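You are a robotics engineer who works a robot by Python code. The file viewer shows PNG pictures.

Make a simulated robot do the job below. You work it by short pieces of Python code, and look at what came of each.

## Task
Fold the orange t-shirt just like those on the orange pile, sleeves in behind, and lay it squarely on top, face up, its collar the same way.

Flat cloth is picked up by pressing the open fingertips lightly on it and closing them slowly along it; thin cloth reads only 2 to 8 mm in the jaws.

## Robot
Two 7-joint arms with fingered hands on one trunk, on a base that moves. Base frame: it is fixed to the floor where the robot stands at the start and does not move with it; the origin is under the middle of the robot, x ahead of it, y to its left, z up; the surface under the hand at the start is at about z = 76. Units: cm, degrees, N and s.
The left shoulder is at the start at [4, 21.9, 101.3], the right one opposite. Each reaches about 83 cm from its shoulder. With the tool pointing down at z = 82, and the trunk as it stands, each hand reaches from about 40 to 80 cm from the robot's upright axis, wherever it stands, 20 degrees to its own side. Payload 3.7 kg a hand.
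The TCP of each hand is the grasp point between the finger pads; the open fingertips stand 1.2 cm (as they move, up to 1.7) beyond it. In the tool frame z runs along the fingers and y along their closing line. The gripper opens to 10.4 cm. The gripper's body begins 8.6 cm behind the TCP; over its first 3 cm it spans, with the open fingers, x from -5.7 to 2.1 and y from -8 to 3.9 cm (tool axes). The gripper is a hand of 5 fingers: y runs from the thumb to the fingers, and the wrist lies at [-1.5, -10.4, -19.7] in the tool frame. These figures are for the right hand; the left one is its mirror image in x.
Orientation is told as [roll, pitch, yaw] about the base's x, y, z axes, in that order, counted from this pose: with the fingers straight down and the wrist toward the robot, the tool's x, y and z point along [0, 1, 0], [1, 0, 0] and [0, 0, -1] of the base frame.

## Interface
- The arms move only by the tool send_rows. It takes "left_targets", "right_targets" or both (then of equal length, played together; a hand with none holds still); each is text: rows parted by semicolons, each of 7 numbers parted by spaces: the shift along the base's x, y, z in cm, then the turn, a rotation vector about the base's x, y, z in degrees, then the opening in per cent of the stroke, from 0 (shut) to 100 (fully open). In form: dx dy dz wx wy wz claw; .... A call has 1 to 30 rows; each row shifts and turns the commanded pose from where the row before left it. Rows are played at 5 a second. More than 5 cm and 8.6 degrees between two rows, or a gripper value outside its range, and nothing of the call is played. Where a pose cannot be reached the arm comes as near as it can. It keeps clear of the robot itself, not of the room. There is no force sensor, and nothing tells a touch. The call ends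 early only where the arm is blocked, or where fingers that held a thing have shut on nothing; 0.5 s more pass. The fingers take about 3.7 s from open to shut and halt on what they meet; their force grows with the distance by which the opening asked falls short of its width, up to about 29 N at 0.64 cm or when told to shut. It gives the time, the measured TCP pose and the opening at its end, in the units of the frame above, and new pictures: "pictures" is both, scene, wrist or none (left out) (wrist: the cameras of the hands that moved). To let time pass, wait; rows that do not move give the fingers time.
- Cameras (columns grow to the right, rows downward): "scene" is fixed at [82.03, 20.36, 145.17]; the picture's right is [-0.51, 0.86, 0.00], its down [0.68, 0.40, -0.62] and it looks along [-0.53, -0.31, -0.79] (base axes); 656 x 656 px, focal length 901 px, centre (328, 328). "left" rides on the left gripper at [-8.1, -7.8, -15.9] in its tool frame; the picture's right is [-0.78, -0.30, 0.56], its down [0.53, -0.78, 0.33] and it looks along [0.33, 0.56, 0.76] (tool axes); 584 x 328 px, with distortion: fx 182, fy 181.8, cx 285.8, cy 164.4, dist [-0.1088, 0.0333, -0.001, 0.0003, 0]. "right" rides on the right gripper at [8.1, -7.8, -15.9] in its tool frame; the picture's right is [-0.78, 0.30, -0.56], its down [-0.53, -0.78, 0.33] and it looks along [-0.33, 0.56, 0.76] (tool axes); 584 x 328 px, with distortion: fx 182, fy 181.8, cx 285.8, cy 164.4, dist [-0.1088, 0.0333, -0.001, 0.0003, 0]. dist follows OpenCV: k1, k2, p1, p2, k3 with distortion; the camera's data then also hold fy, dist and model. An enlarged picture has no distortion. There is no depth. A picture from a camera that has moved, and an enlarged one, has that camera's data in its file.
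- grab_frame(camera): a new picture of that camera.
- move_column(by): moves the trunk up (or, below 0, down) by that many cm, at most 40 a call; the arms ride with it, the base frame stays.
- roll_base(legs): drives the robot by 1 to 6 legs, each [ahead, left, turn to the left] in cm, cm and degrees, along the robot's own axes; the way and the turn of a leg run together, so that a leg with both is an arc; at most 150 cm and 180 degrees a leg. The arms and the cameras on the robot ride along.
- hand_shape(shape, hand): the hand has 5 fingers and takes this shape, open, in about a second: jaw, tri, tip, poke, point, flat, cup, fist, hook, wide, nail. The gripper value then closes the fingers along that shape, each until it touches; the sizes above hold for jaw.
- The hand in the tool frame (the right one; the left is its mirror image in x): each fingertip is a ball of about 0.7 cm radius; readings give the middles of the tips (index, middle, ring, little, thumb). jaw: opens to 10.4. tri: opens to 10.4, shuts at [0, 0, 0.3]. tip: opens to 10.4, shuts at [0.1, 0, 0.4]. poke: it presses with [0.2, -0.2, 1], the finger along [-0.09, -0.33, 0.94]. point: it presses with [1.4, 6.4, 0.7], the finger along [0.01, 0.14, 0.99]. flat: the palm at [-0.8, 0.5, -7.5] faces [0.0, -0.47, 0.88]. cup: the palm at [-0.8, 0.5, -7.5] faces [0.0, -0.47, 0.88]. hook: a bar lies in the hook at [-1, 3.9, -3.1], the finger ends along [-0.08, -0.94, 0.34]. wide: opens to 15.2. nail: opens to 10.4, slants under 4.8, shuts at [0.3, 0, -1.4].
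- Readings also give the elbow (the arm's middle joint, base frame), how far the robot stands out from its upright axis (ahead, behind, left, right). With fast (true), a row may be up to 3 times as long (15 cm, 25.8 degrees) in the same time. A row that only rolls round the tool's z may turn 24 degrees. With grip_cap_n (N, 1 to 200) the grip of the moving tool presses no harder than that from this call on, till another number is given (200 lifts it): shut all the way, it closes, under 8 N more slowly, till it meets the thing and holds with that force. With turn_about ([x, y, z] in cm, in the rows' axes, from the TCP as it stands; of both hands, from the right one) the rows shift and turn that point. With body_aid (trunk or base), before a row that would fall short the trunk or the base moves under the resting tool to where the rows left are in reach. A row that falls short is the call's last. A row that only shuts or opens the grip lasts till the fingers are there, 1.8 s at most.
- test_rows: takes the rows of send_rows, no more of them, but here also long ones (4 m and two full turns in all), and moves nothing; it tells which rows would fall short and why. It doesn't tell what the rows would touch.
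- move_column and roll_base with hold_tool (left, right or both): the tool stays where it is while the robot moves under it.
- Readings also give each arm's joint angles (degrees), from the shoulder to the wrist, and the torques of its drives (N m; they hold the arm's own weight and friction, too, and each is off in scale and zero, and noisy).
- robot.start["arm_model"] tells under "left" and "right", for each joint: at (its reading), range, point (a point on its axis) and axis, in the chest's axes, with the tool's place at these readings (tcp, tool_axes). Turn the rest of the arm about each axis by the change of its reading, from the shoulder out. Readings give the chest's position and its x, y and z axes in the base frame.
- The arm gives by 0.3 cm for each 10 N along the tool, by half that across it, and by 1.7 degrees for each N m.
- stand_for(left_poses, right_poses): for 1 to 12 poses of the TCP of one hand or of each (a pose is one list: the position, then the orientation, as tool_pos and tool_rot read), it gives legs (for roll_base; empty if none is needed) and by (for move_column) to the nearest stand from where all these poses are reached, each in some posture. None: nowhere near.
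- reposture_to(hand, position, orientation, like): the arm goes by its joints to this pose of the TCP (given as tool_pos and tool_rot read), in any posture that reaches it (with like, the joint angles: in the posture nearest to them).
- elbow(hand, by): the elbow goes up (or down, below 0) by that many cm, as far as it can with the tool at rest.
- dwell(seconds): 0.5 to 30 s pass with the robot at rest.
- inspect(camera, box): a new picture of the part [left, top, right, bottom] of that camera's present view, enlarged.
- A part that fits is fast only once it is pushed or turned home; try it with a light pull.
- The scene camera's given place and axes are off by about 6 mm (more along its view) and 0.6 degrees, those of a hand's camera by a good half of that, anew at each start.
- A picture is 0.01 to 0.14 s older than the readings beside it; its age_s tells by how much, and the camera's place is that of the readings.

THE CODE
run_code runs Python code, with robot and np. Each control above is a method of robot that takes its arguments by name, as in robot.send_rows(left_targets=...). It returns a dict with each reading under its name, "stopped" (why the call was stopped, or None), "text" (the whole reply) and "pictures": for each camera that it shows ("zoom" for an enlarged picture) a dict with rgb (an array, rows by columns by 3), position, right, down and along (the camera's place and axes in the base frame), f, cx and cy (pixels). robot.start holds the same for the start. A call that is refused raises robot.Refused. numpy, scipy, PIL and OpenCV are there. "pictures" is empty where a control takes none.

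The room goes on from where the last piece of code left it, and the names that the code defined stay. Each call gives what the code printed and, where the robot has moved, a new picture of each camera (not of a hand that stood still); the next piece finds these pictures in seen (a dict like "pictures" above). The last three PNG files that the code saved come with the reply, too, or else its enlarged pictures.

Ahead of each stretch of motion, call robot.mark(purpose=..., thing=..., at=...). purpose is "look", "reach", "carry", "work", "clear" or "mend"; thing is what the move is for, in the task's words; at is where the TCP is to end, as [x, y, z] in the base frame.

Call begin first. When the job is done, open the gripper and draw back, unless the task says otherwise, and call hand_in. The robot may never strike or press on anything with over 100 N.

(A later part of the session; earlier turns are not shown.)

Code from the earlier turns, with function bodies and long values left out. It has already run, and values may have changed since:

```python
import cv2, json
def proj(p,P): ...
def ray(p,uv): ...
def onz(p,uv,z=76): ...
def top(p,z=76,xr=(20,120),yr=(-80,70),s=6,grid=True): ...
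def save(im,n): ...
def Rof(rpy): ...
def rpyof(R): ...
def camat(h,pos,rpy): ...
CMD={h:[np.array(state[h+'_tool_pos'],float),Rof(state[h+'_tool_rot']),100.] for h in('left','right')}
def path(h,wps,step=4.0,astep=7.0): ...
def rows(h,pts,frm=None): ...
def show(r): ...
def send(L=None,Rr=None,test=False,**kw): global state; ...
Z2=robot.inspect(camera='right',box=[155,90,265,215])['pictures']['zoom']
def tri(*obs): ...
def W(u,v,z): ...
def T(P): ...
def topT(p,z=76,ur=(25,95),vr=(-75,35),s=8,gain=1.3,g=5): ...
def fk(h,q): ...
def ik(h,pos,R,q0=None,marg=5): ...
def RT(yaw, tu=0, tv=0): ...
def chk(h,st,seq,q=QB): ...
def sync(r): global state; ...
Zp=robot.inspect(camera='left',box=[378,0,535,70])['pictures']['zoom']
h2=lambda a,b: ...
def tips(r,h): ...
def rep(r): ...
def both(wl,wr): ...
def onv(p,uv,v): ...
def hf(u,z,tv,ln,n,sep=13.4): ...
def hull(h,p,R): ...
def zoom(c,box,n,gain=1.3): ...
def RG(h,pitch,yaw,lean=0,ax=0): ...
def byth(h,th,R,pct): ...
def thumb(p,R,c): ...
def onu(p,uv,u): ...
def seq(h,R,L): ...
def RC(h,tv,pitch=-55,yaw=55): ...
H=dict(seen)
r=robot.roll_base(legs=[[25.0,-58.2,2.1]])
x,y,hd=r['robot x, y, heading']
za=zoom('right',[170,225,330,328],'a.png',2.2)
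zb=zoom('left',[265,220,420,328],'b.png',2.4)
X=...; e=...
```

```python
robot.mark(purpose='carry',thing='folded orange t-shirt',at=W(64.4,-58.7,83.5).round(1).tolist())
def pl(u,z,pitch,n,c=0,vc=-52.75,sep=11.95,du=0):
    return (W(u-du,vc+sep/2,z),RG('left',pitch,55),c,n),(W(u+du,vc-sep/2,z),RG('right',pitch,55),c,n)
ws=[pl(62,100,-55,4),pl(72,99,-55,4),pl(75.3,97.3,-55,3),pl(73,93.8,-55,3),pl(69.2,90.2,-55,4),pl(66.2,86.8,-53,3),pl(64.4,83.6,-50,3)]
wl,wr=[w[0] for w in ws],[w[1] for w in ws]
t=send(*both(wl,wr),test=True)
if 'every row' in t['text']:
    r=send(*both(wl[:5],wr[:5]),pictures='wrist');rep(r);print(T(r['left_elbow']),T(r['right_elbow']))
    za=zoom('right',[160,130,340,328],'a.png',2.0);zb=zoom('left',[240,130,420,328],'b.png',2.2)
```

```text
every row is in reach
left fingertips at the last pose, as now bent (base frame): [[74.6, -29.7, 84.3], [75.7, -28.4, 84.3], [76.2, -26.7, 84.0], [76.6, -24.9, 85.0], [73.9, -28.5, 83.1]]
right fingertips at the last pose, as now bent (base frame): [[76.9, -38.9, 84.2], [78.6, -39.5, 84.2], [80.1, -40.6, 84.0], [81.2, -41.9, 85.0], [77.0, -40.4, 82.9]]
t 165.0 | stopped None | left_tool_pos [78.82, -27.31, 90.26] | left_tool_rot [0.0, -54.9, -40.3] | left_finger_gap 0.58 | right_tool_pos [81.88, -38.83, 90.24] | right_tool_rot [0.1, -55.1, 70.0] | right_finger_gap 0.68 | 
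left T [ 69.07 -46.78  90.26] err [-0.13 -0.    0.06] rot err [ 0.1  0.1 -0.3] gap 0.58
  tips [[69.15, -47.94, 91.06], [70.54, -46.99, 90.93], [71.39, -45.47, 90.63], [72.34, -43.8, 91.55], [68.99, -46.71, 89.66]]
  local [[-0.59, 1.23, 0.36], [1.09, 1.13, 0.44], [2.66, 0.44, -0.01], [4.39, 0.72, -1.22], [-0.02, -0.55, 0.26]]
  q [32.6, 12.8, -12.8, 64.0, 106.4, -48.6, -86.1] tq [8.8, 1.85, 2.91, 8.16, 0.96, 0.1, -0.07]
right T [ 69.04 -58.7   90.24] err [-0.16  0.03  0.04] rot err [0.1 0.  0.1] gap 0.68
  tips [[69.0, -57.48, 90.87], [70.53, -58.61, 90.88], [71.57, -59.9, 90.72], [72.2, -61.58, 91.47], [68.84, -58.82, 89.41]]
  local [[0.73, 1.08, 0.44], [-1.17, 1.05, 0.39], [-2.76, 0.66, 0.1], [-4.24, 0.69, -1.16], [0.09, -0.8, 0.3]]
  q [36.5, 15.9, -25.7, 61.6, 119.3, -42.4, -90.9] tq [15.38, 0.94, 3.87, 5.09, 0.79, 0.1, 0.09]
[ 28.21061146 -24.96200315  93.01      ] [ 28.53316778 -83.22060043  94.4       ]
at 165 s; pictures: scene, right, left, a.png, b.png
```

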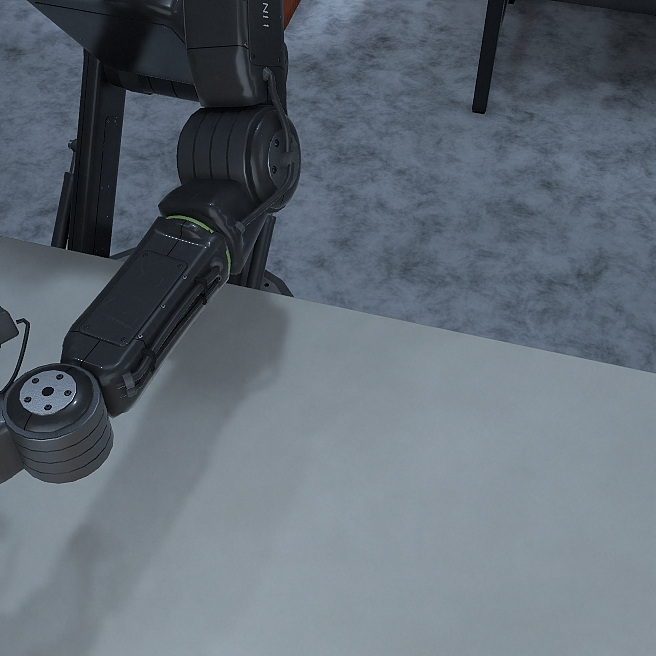

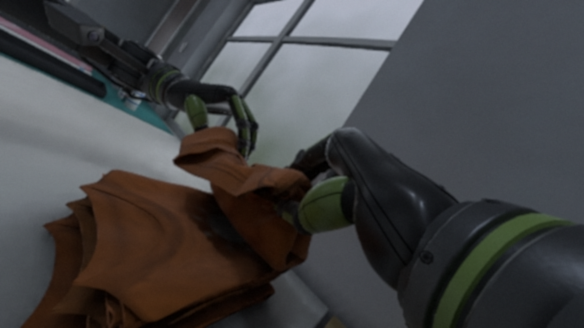

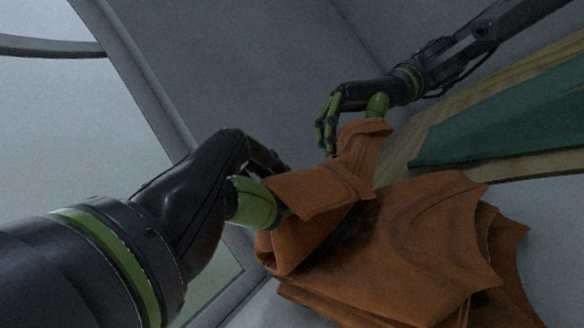

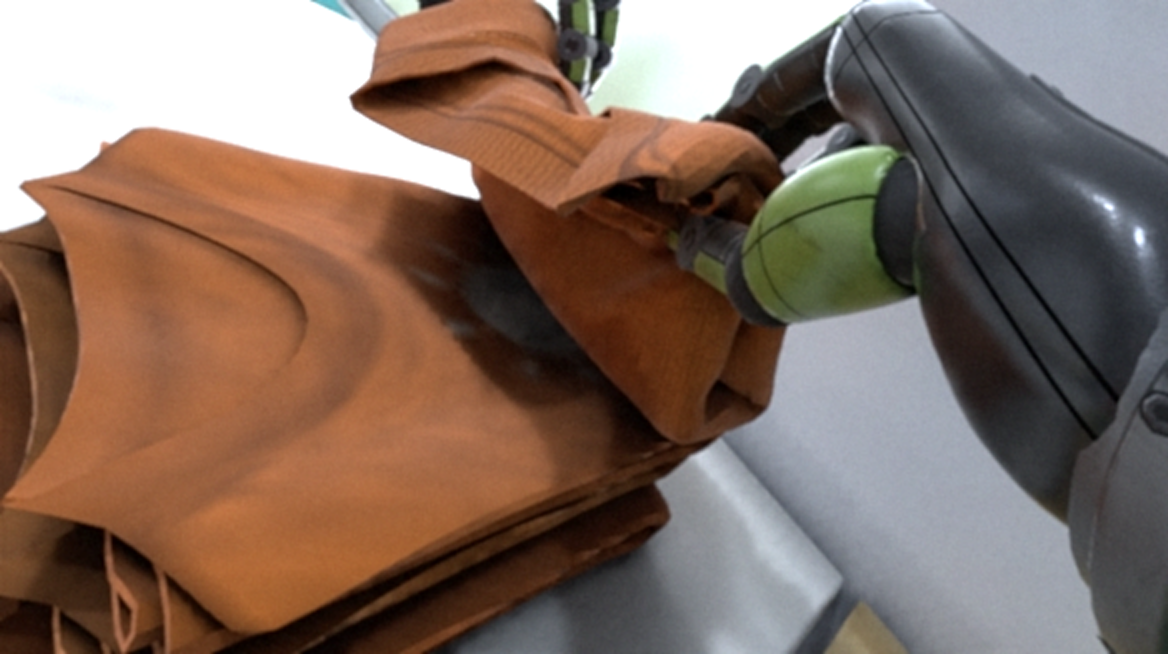

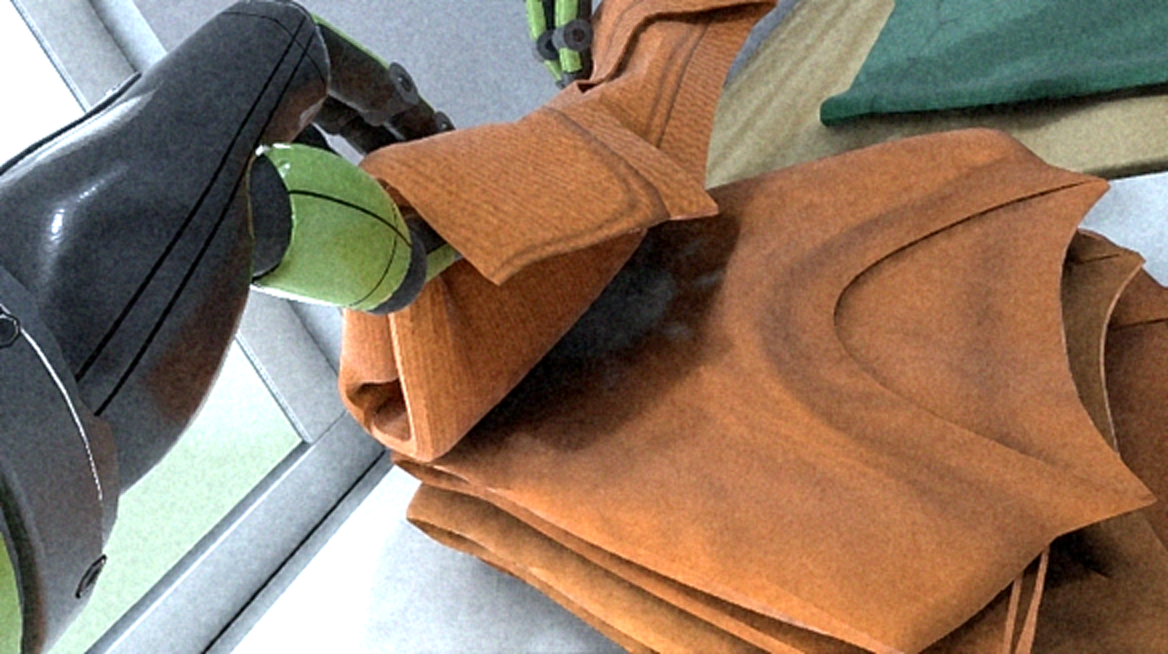

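```python
import inspect as _i
print(wl[5:],wr[5:])
print(CMD)
rl=robot.grab_frame(camera='left'); rr=robot.grab_frame(camera='right')
print(rl['text'][:1500])
from PIL import Image
a=np.vstack([rl['pictures']['left']['rgb'],rr['pictures']['right']['rgb']])
Image.fromarray(a).resize((1168,1312),Image.LANCZOS).save('a.png')
```

```text
[(array([ 76.05055054, -28.04735974,  86.8       ]), array([[ 0.64278761,  0.46101705,  0.61179029],
       [ 0.76604444, -0.38683924, -0.51335301],
       [ 0.        ,  0.79863551, -0.60181502]]), 0, 3), (array([ 74.31188405, -28.51323402,  83.6       ]), array([[ 0.64278761,  0.49240388,  0.58682409],
       [ 0.76604444, -0.41317591, -0.49240388],
       [ 0.        ,  0.76604444, -0.64278761]]), 0, 3)] [(array([ 79.14343812, -39.59017336,  86.8       ]), array([[-0.93969262,  0.20583286,  0.27314943],
       [ 0.34202014,  0.56552114,  0.7504719 ],
       [ 0.        ,  0.79863551, -0.60181502]]), 0, 3), (array([ 77.40477164, -40.05604764,  83.6       ]), array([[-0.93969262,  0.21984631,  0.26200263],
       [ 0.34202014,  0.60402277,  0.71984631],
       [ 0.        ,  0.76604444, -0.64278761]]), 0, 3)]
{'left': [array([ 78.94832801, -27.2709026 ,  90.2       ]), array([[ 0.64278761,  0.43938504,  0.62750687],
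       [ 0.76604444, -0.36868783, -0.52654078],
       [ 0.        ,  0.81915204, -0.57357644]]), 0.0], 'right': [array([ 82.0412156 , -38.81371623,  90.2       ]), array([[-0.93969262,  0.19617469,  0.2801665 ],
       [ 0.34202014,  0.53898554,  0.76975113],
       [ 0.        ,  0.81915204, -0.57357644]]), 0.0]}
taken
at 165 s; pictures: a.png
```

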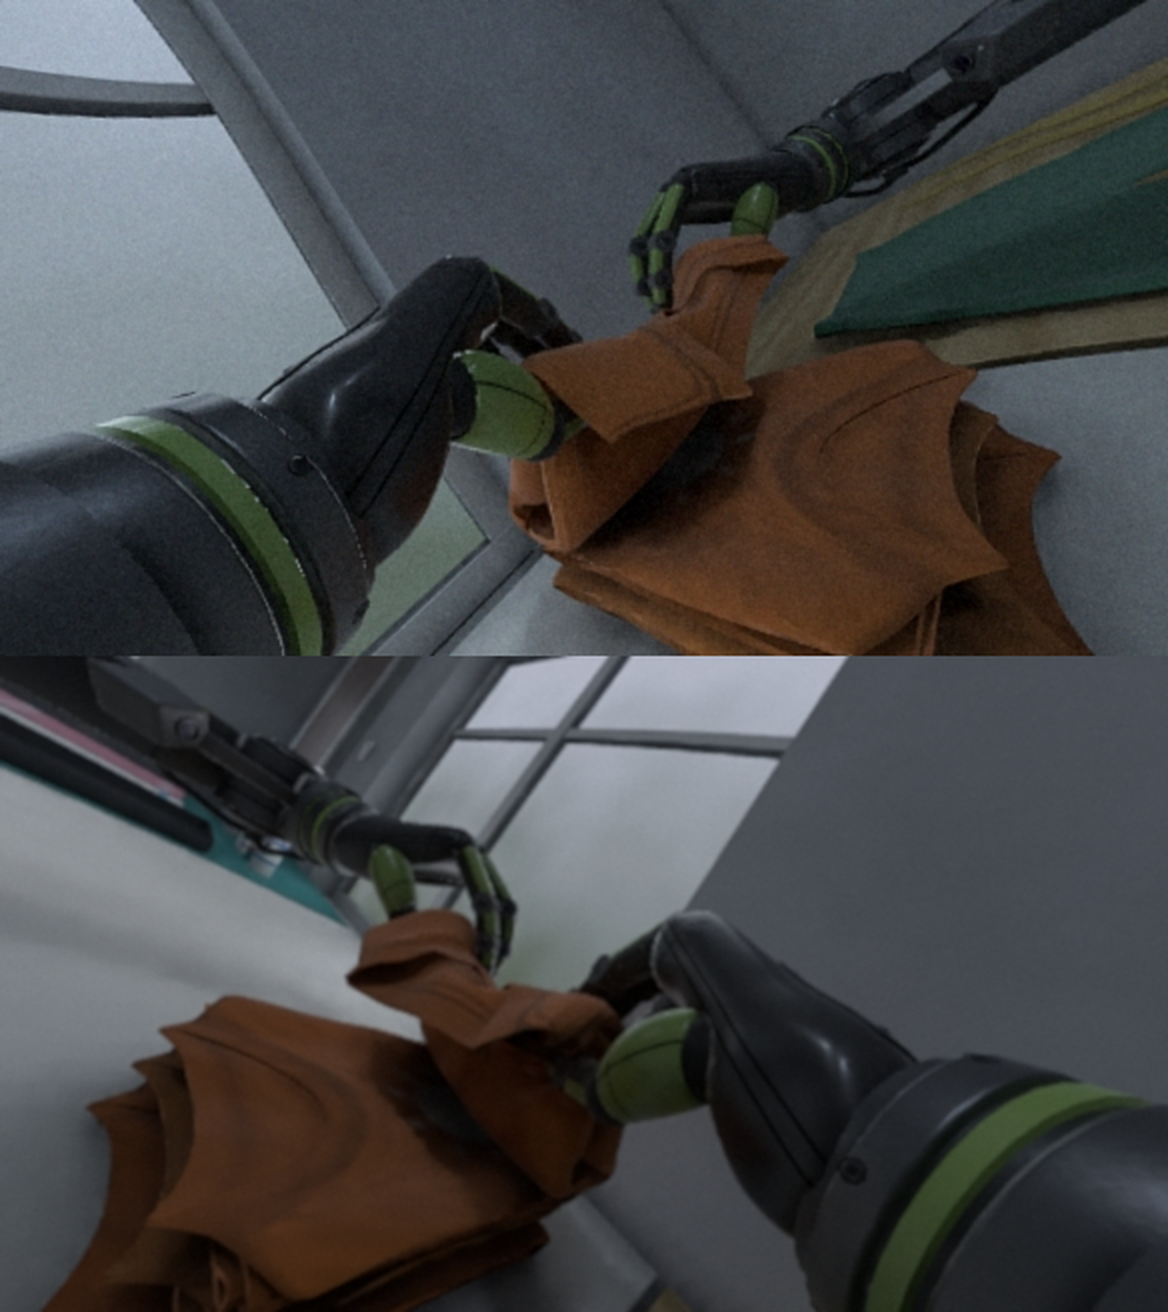

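```python
robot.mark(purpose='carry',thing='folded orange t-shirt',at=W(64.4,-58.7,83.6).round(1).tolist())
a,b=pl(66.2,86.8,-53,3);c,d=pl(65.2,85.0,-51,2)
L,R=both([a,c],[b,d])
r=send(L,R,pictures='wrist');rep(r)
zl=zoom('left',[230,90,560,328],'zl.png',1.6);zr=zoom('right',[24,90,354,328],'zr.png',1.6)
```

```text
t 166.9 | stopped None | left_tool_pos [74.93, -28.34, 85.11] | left_tool_rot [-0.1, -51.1, -40.0] | left_finger_gap 0.56 | right_tool_pos [78.01, -39.87, 85.08] | right_tool_rot [-0.2, -51.0, 70.1] | right_finger_gap 0.68 | 
left T [ 65.04 -46.77  85.11] err [-0.16  0.01  0.11] rot err [-0.1 -0.  -0.1] gap 0.56
  tips [[65.16, -47.97, 85.84], [66.54, -47.01, 85.71], [67.38, -45.46, 85.46], [68.36, -43.85, 86.43], [64.75, -46.56, 84.48]]
  local [[-0.59, 1.23, 0.36], [1.09, 1.13, 0.44], [2.66, 0.44, -0.01], [4.39, 0.72, -1.22], [-0.12, -0.7, 0.13]]
  q [24.8, 14.8, -14.9, 69.5, 105.9, -45.9, -86.9] tq [7.99, 2.15, 2.92, 7.11, 0.83, -0.01, -0.09]
right T [ 65.03 -58.7   85.08] err [-0.17  0.02  0.08] rot err [-0.  -0.1 -0.1] gap 0.68
  tips [[65.02, -57.45, 85.64], [66.54, -58.58, 85.65], [67.57, -59.88, 85.54], [68.23, -61.52, 86.36], [64.81, -58.87, 84.27]]
  local [[0.73, 1.08, 0.44], [-1.17, 1.05, 0.39], [-2.76, 0.66, 0.1], [-4.24, 0.69, -1.16], [0.09, -0.8, 0.3]]
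  q [28.9, 17.9, -26.6, 67.4, 116.4, -39.9, -90.8] tq [12.51, 1.62, 3.74, 4.94, 0.78, -0.07, 0.02]
at 167 s; pictures: scene, right, left, zl.png, zr.png
```

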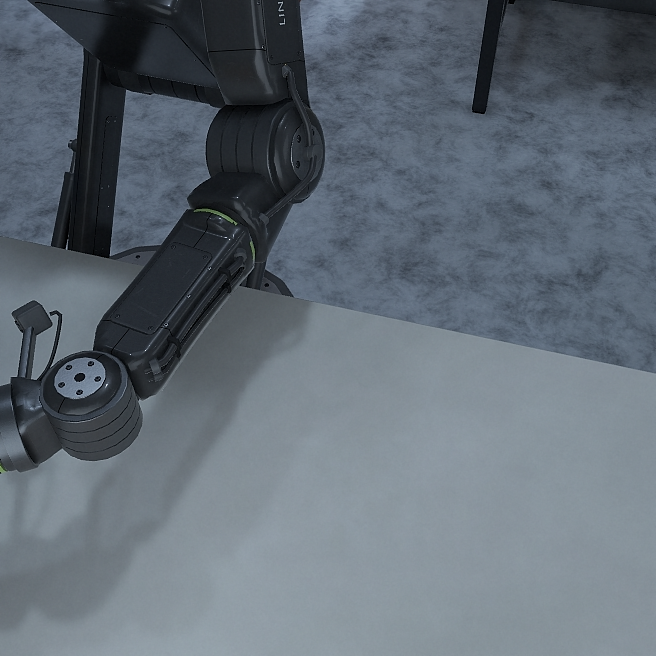

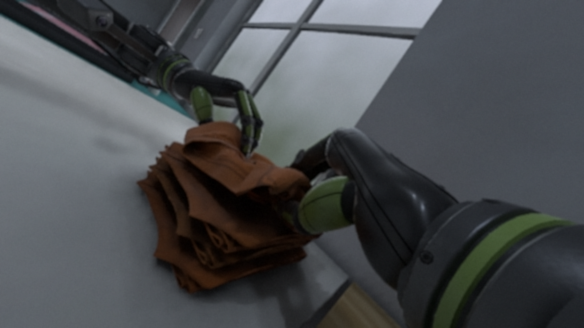

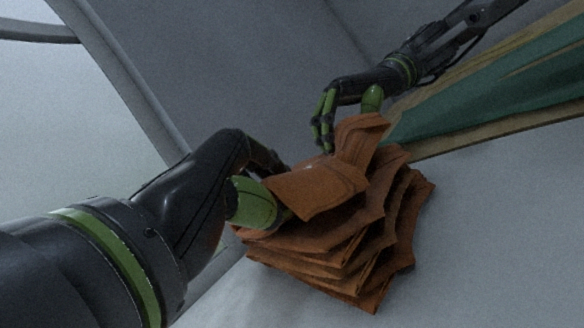

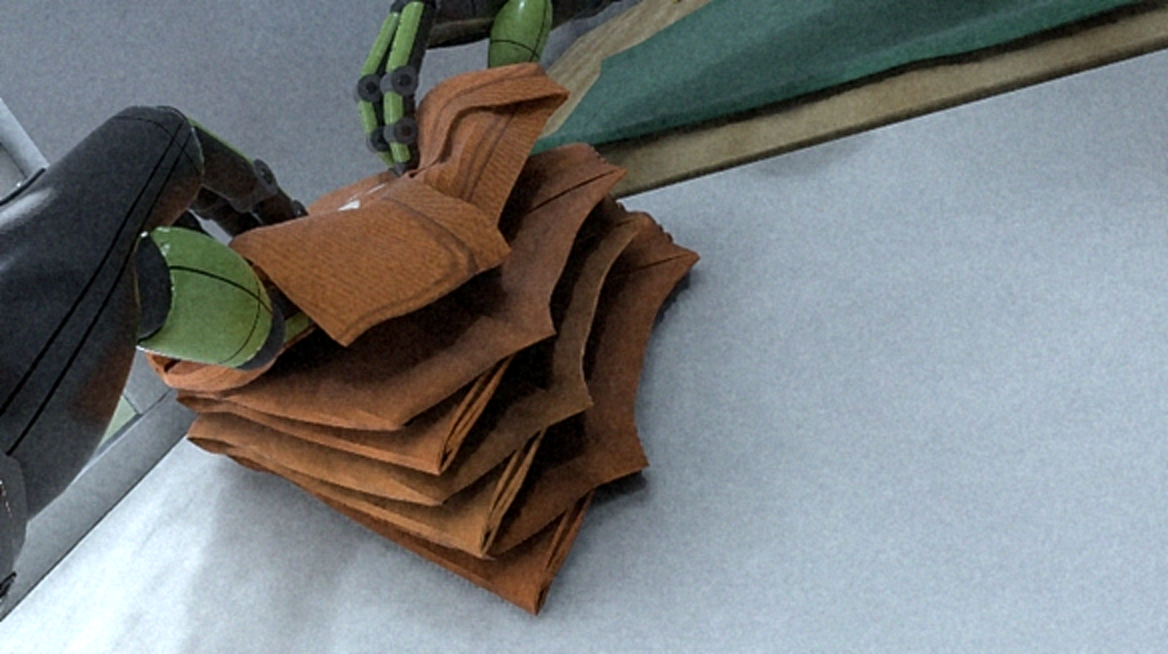

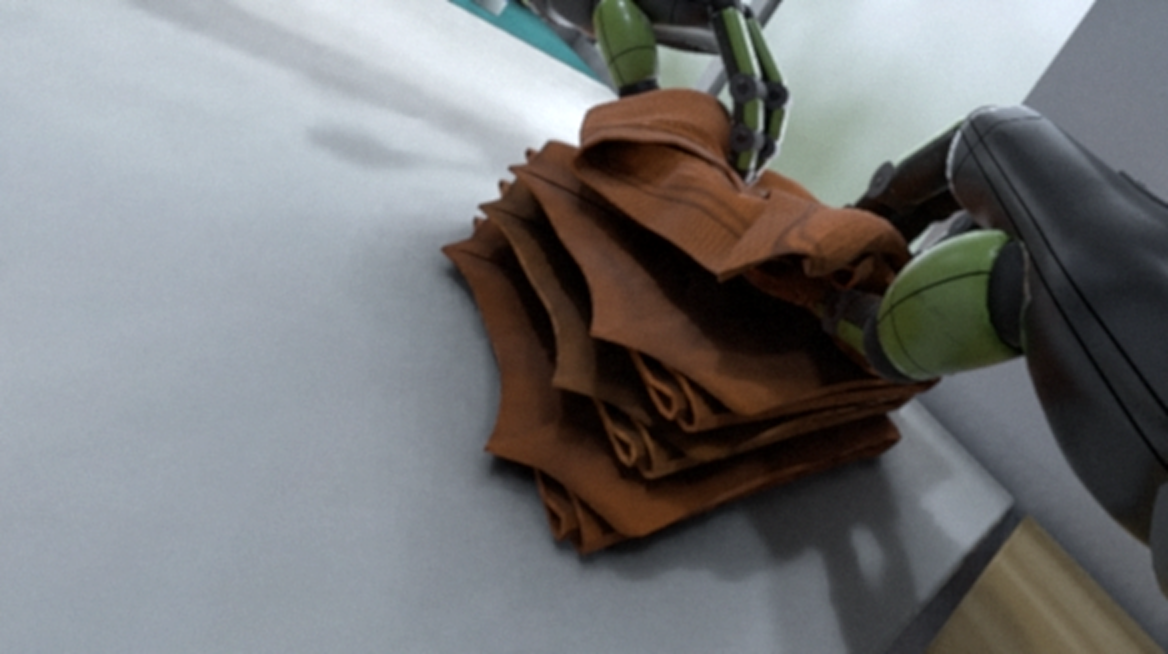

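```python
for n,a,b in [('held L tip',(510,252),(577,165)),('held R tip',(568,95),(720,278)),('pile L tip',(555,333),(510,168)),('pile R tip',(625,172),(590,335)),('bottom L',(648,466),(442,248)),('bottom R',(700,257),(485,450))]:
    X,e=tri((zl,h2(*a)),(zr,h2(*b)));print(n,T(X).round(2),e)
for v in (-43.3,-44):
    print('L fold',T(onv(zl,h2(155,372),v)).round(1),'pile',T(onv(zl,h2(180,395),v)).round(1),T(onv(zl,h2(188,437),v)).round(1),'shoulder',T(onv(zl,h2(345,345),v-1)).round(1),T(onv(zl,h2(400,428),v)).round(1))
z2=zoom('left',[215,170,335,260],'zl2.png',1.8);z3=zoom('right',[240,160,360,260],'zr2.png',1.8)
```

```text
held L tip [ 57.77 -49.78  82.84] [0.14, 0.14]
held R tip [ 57.76 -59.72  84.61] [0.02, 0.02]
pile L tip [ 56.59 -47.78  81.07] [0.12, 0.12]
pile R tip [ 56.78 -57.82  80.99] [0.01, 0.01]
bottom L [ 56.28 -47.42  76.72] [0.1, 0.1]
bottom R [ 56.19 -57.61  76.66] [0.05, 0.05]
L fold [ 66.3 -62.6  83.7] pile [ 64.5 -62.1  81.9] [ 70.5 -63.7  77.8] shoulder [ 46.9 -58.4  83.8] [ 45.7 -57.1  81.7]
L fold [ 69.7 -64.2  83. ] pile [ 67.7 -63.7  81.1] [ 74.5 -65.5  76.4] shoulder [ 47.9 -59.4  83.2] [ 46.7 -58.1  80.9]
at 167 s; pictures: zl2.png, zr2.png
```

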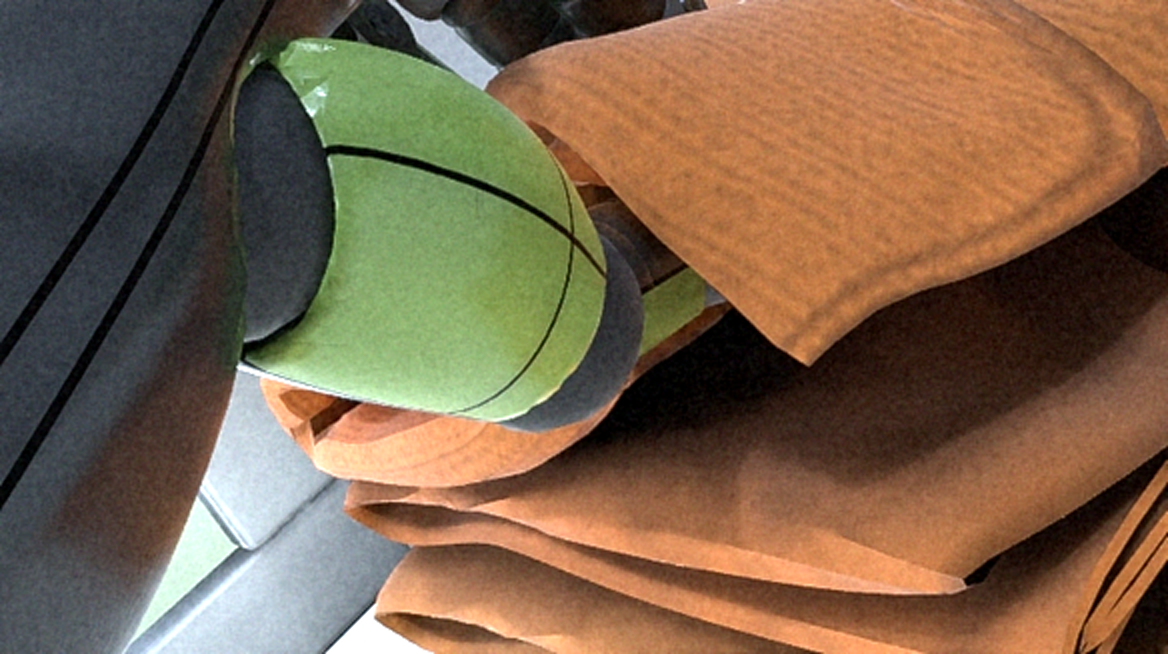

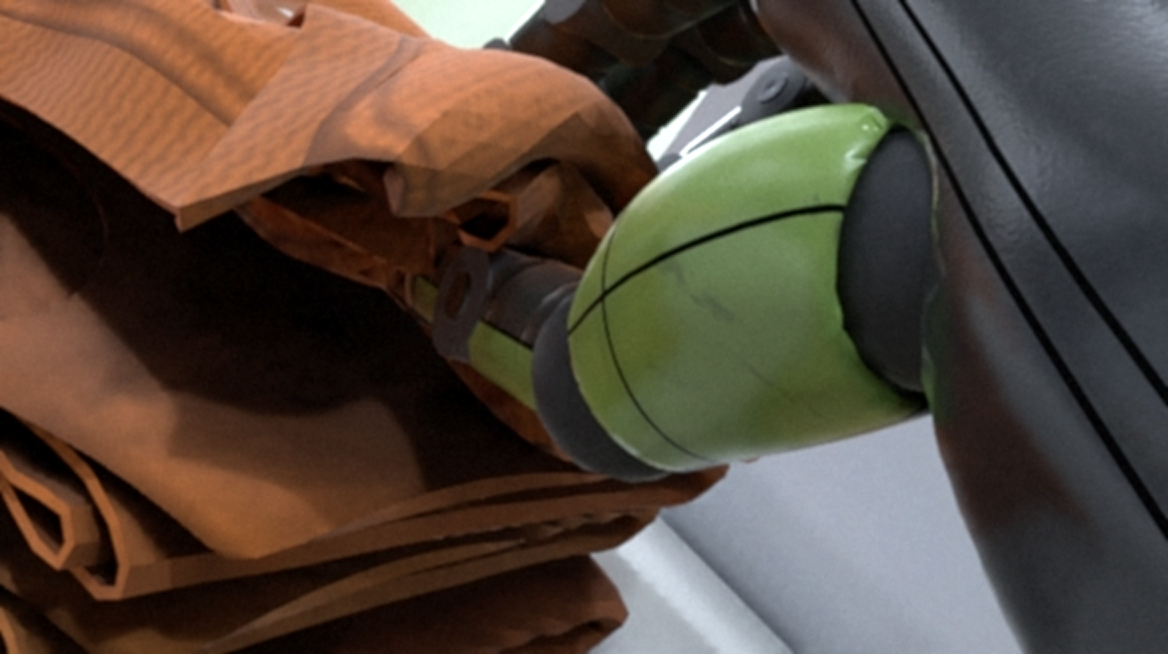

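```python
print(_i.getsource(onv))
for v in (-43.3,-44,-45):
    print(v,'L fold',onv(zl,h2(155,372),v).round(1),'pile',onv(zl,h2(180,395),v).round(1),onv(zl,h2(188,437),v).round(1),'shoulder',onv(zl,h2(345,345),v).round(1),onv(zl,h2(400,428),v).round(1))
X,e=tri((zl,h2(535,65)),(zr,h2(810,272)));print(T(X).round(1),e)
# epipolar lines
im=cv2.resize(np.clip(zr['rgb']*1.6,0,255).astype(np.uint8),None,fx=2,fy=2,interpolation=cv2.INTER_CUBIC)
for uv,col in (((345,345),(0,255,0)),((232,243),(0,255,255))):
  for v in np.arange(-42,-50,-1.):
    P=W(*onv(zl,h2(*uv),v));q=proj(zr,P)*2;cv2.circle(im,(int(q[0]),int(q[1])),2,col,-1);cv2.putText(im,str(int(v)),(int(q[0])+3,int(q[1])),0,.35,col,1)
save(im,'e1.png')
im=cv2.resize(np.clip(zl['rgb']*1.6,0,255).astype(np.uint8),None,fx=2,fy=2,interpolation=cv2.INTER_CUBIC)
for uv,col in (((810,272),(0,255,0)),((905,245),(0,255,255))):
  for v in np.arange(-58,-66,-1.):
    P=W(*onv(zr,h2(*uv),v));q=proj(zl,P)*2;cv2.circle(im,(int(q[0]),int(q[1])),2,col,-1);cv2.putText(im,str(int(v)),(int(q[0])+3,int(q[1])),0,.35,col,1)
save(im,'e2.png')
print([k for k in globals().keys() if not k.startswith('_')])
```

```text
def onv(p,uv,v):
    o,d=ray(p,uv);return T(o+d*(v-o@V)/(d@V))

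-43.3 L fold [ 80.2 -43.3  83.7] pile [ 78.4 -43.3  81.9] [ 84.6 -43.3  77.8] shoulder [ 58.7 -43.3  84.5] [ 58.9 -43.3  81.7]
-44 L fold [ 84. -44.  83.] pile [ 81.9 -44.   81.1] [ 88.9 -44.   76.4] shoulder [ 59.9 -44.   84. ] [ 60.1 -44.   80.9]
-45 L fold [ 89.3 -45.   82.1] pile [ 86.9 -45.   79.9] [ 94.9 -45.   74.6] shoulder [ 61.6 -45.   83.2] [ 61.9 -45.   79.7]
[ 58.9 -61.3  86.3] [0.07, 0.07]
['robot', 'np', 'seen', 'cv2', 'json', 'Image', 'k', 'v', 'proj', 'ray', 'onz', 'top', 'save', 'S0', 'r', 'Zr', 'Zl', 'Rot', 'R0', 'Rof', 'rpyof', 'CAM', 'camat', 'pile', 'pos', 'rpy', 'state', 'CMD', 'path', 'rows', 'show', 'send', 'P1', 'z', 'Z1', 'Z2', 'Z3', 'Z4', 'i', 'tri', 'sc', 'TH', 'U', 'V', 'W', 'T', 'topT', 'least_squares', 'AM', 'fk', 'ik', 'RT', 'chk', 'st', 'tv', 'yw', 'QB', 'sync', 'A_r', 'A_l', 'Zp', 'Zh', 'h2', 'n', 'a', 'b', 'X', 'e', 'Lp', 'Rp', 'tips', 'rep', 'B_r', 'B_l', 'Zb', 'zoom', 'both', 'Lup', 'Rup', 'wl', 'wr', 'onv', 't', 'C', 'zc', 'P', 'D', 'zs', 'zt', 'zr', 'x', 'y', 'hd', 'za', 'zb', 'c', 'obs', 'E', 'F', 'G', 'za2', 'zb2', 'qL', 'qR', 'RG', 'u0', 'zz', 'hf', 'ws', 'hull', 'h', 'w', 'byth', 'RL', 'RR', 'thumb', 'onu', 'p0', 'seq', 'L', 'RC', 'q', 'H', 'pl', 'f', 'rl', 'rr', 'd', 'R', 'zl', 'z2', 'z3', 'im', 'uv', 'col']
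at 167 s; pictures: e1.png, e2.png
```

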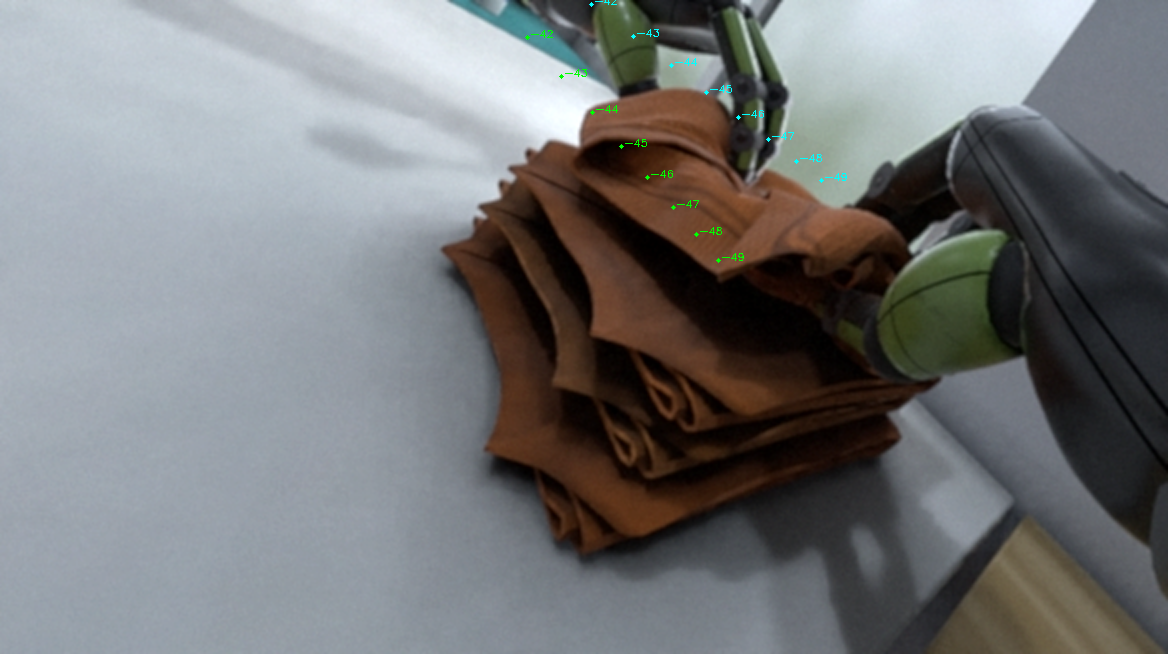

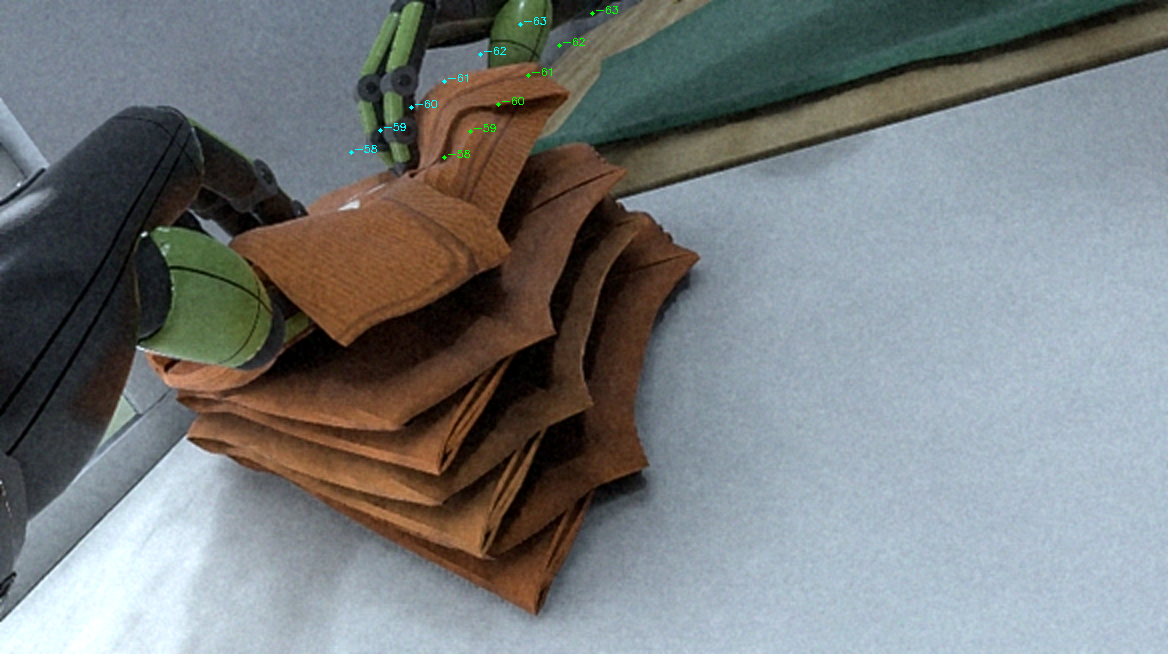

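```python
a,b=pl(64.3,83.4,-50,3,vc=-52.4)
L,R=both([a],[b])
r=send(L,R,pictures='none')
robot.mark(purpose='clear',thing='folded orange t-shirt',at=W(64,-66,85).round(1).tolist())
TH0={}
for h in ('left','right'):
    p,Rm,c=CMD[h];TH0[h]=T(p+Rm@np.array([0,-0.8,0.3]))
print(TH0)
wl=[(byth('left',TH0['left'],CMD['left'][1],27),None,27,5)]
wr=[(byth('right',TH0['right'],CMD['right'][1],27),None,27,5)]
L,R=both(wl,wr)
r=send(L,R,pictures='wrist');rep(r)
zl=zoom('left',[200,60,530,298],'zl.png',1.6);zr=zoom('right',[54,60,384,298],'zr.png',1.6)
```

```text
t 168.2 | stopped None | left_tool_pos [73.95, -28.21, 83.85] | left_tool_rot [-0.2, -50.3, -40.0] | left_finger_gap 0.56 | right_tool_pos [77.06, -39.78, 83.88] | right_tool_rot [-0.2, -50.4, 70.1] | right_finger_gap 0.68 | 
{'left': array([ 64.13686525, -46.19201943,  82.59432816]), 'right': array([ 64.13686525, -58.60798057,  82.59432816])}
t 169.6 | stopped None | left_tool_pos [74.59, -28.73, 84.75] | left_tool_rot [-0.3, -50.0, -39.9] | left_finger_gap 3.0 | right_tool_pos [77.34, -38.9, 84.64] | right_tool_rot [0.2, -50.1, 69.8] | right_finger_gap 3.24 | 
left T [ 64.61 -47.06  84.75] err [-0.19  0.08  0.31] rot err [-0.1  0.1 -0.1] gap 3.0
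  tips [[65.04, -48.8, 86.15], [66.51, -47.81, 86.02], [67.75, -46.57, 86.45], [68.52, -45.06, 87.26], [63.87, -46.05, 82.94]]
  local [[-0.65, 2.15, 0.38], [1.12, 2.07, 0.49], [2.85, 2.21, -0.03], [4.34, 2.32, -1.17], [-0.03, -2.19, 0.21]]
  q [24.3, 15.0, -15.6, 70.6, 104.5, -45.2, -85.3] tq [5.95, 2.48, 2.15, 5.65, 0.05, -0.03, -0.18]
right T [ 64.64 -57.59  84.64] err [-0.16  0.07  0.2 ] rot err [ 0.1  0.1 -0. ] gap 3.24
  tips [[65.15, -55.91, 86.03], [66.59, -56.8, 86.03], [67.57, -58.07, 86.32], [68.44, -59.53, 87.19], [63.93, -58.61, 82.81]]
  local [[0.55, 2.13, 0.39], [-1.14, 2.2, 0.46], [-2.67, 2.12, -0.09], [-4.22, 2.35, -1.18], [-0.01, -2.2, 0.22]]
  q [28.5, 17.3, -27.7, 68.3, 114.6, -38.3, -89.2] tq [11.25, 2.64, 2.8, 4.43, 0.33, 0.03, 0.02]
at 170 s; pictures: scene, right, left, zl.png, zr.png
```

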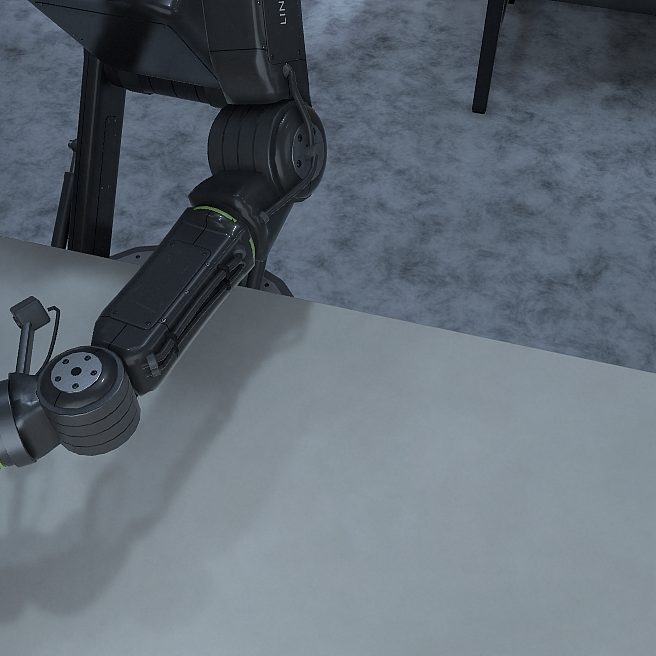

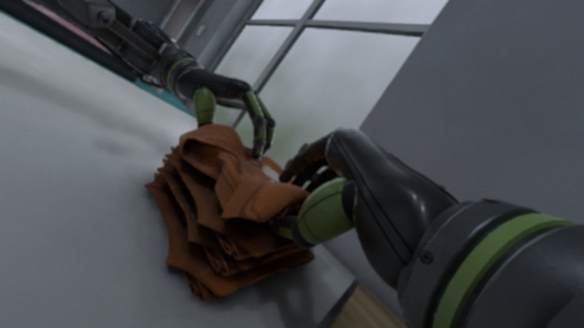

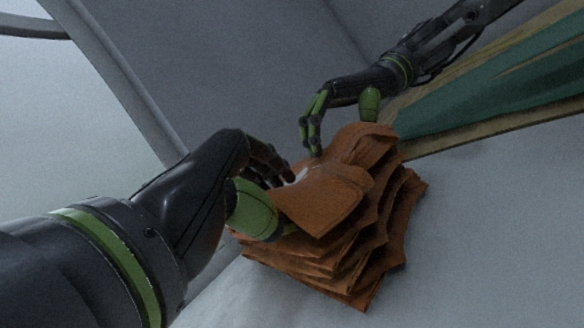

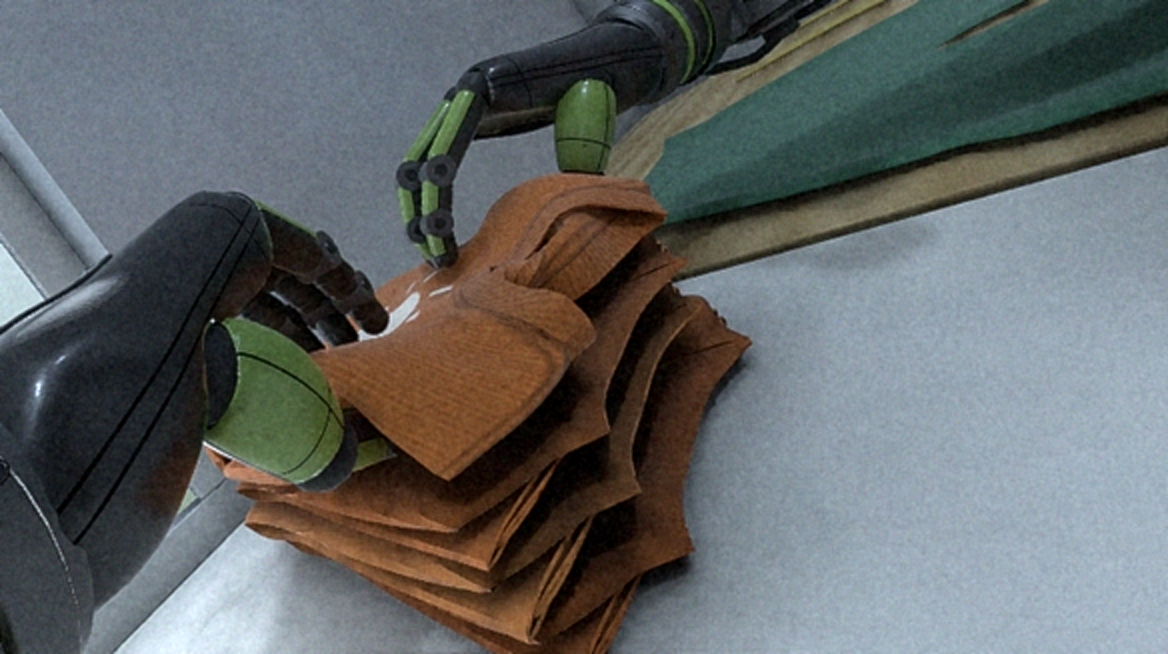

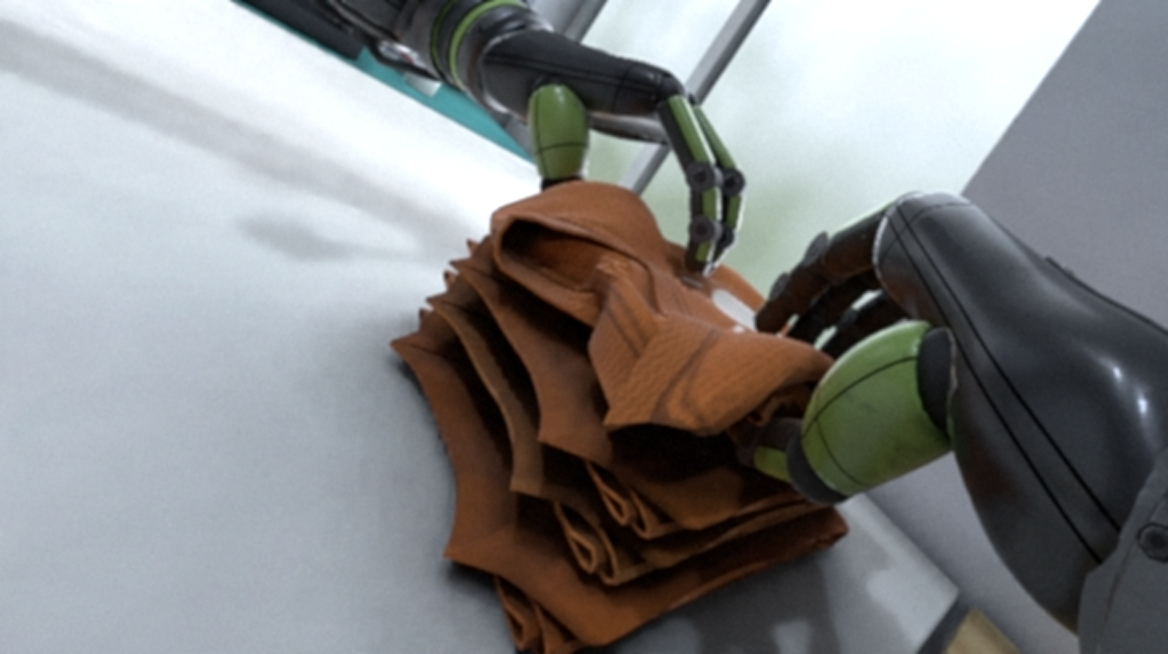

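```python
tl,tr=TH0['left'],TH0['right']
RLc,RRc=CMD['left'][1],CMD['right'][1]
wl=[(byth('left',tl+[0,0.7,0.5],RLc,32),None,32,2),(byth('left',tl+[-0.3,6.0,0.5],RLc,45),None,45,8)]
wr=[(byth('right',tr+[0,-0.7,0.5],RRc,32),None,32,2),(byth('right',tr+[-0.3,-6.0,0.5],RRc,45),None,45,8)]
L,R=both(wl,wr)
send(L,R,test=True)
r=send(L,R,pictures='wrist');rep(r)
zl=zoom('left',[200,60,530,298],'zl.png',1.6);zr=zoom('right',[54,60,384,298],'zr.png',1.6)
```

```text
every row is in reach
left fingertips at the last pose, as now bent (base frame): [[74.1, -25.0, 87.1], [75.2, -23.7, 87.1], [76.1, -22.2, 87.5], [76.4, -20.5, 88.3], [72.3, -22.7, 84.0]]
right fingertips at the last pose, as now bent (base frame): [[78.8, -42.5, 87.1], [80.4, -43.0, 87.2], [81.8, -43.9, 87.4], [83.0, -45.1, 88.3], [78.4, -45.5, 83.9]]
t 172.0 | stopped None | left_tool_pos [73.16, -23.51, 85.86] | left_tool_rot [-0.4, -49.9, -39.9] | left_finger_gap 4.62 | right_tool_pos [78.75, -44.31, 85.8] | right_tool_rot [0.1, -50.1, 69.9] | right_finger_gap 4.67 | 
left T [ 64.58 -41.64  85.86] err [-0.26 -0.01  0.21] rot err [-0.1  0.2 -0.2] gap 4.62
  tips [[65.37, -43.87, 87.9], [66.83, -42.91, 88.02], [68.03, -41.66, 88.18], [68.9, -40.11, 89.09], [63.53, -40.17, 83.15]]
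  local [[-0.63, 3.03, 0.43], [1.11, 3.15, 0.38], [2.81, 3.06, 0.01], [4.41, 3.26, -1.17], [-0.01, -3.24, 0.36]]
  q [24.0, 19.9, -11.8, 70.9, 107.2, -50.4, -84.7] tq [7.52, 3.34, 3.28, 7.94, 0.99, 0.16, -0.07]
right T [ 64.6  -63.18  85.8 ] err [-0.25 -0.01  0.15] rot err [ 0.1  0.  -0. ] gap 4.67
  tips [[65.44, -61.01, 87.82], [66.74, -61.99, 87.8], [67.95, -63.2, 88.15], [68.85, -64.79, 89.14], [63.67, -64.68, 83.2]]
  local [[0.56, 3.0, 0.44], [-1.07, 2.95, 0.41], [-2.75, 3.03, -0.04], [-4.4, 3.29, -1.28], [-0.1, -3.12, 0.32]]
  q [28.3, 23.3, -25.2, 69.4, 118.3, -42.9, -88.9] tq [13.44, 3.12, 4.23, 5.03, 0.93, -0.01, 0.07]
at 172 s; pictures: scene, right, left, zl.png, zr.png
```

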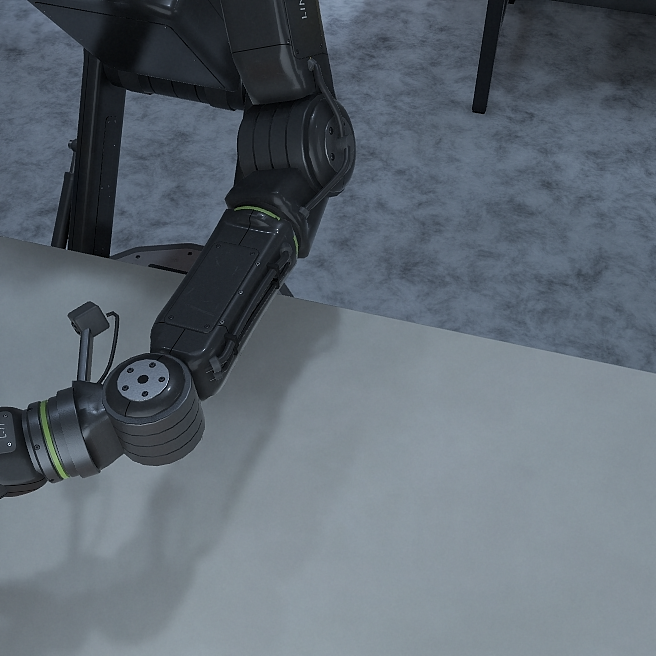

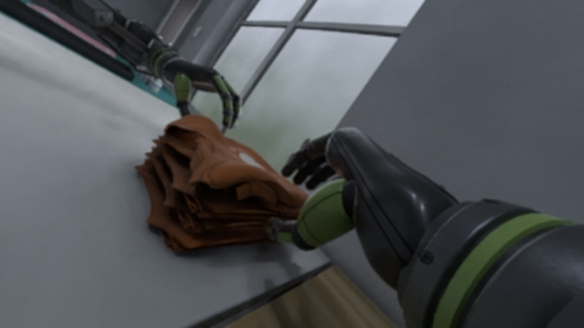

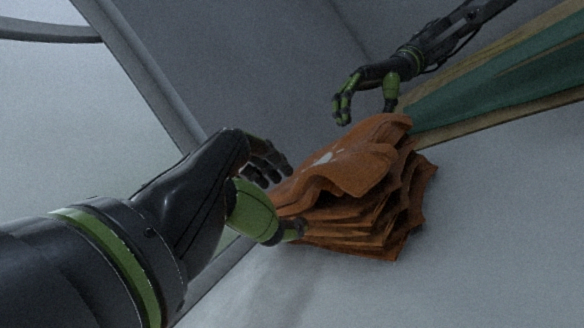

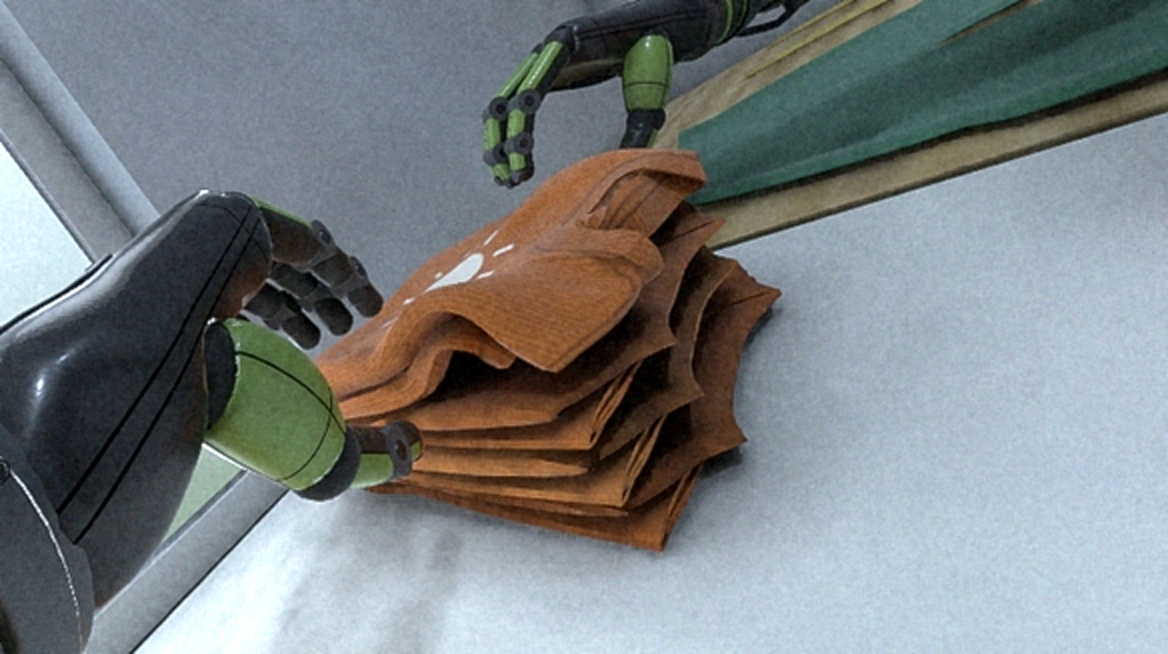

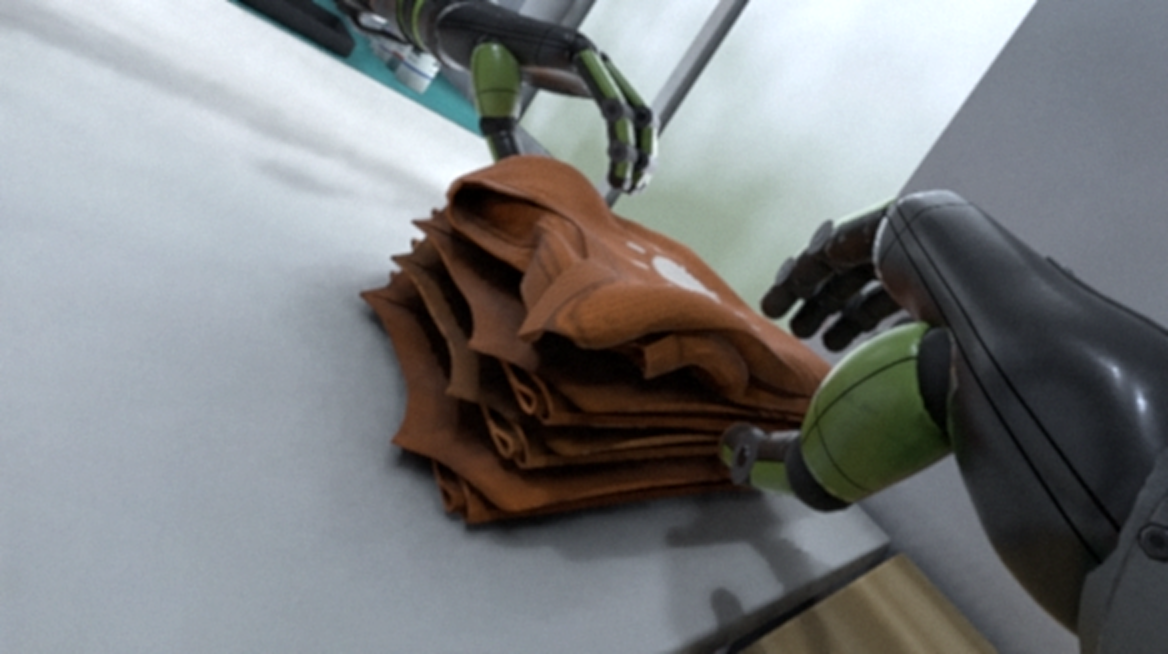

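```python
zl=zoom('left',[270,95,440,225],'zl.png',1.7);zr=zoom('right',[135,100,305,230],'zr.png',1.7)
print(zl['rgb'].shape,T(zl['position']),T(zr['position']))
```

```text
(327, 584, 3) [ 48.06642955 -32.22867279  90.04      ] [ 48.08503669 -72.65084064  89.98      ]
at 172 s; pictures: zl.png, zr.png
```

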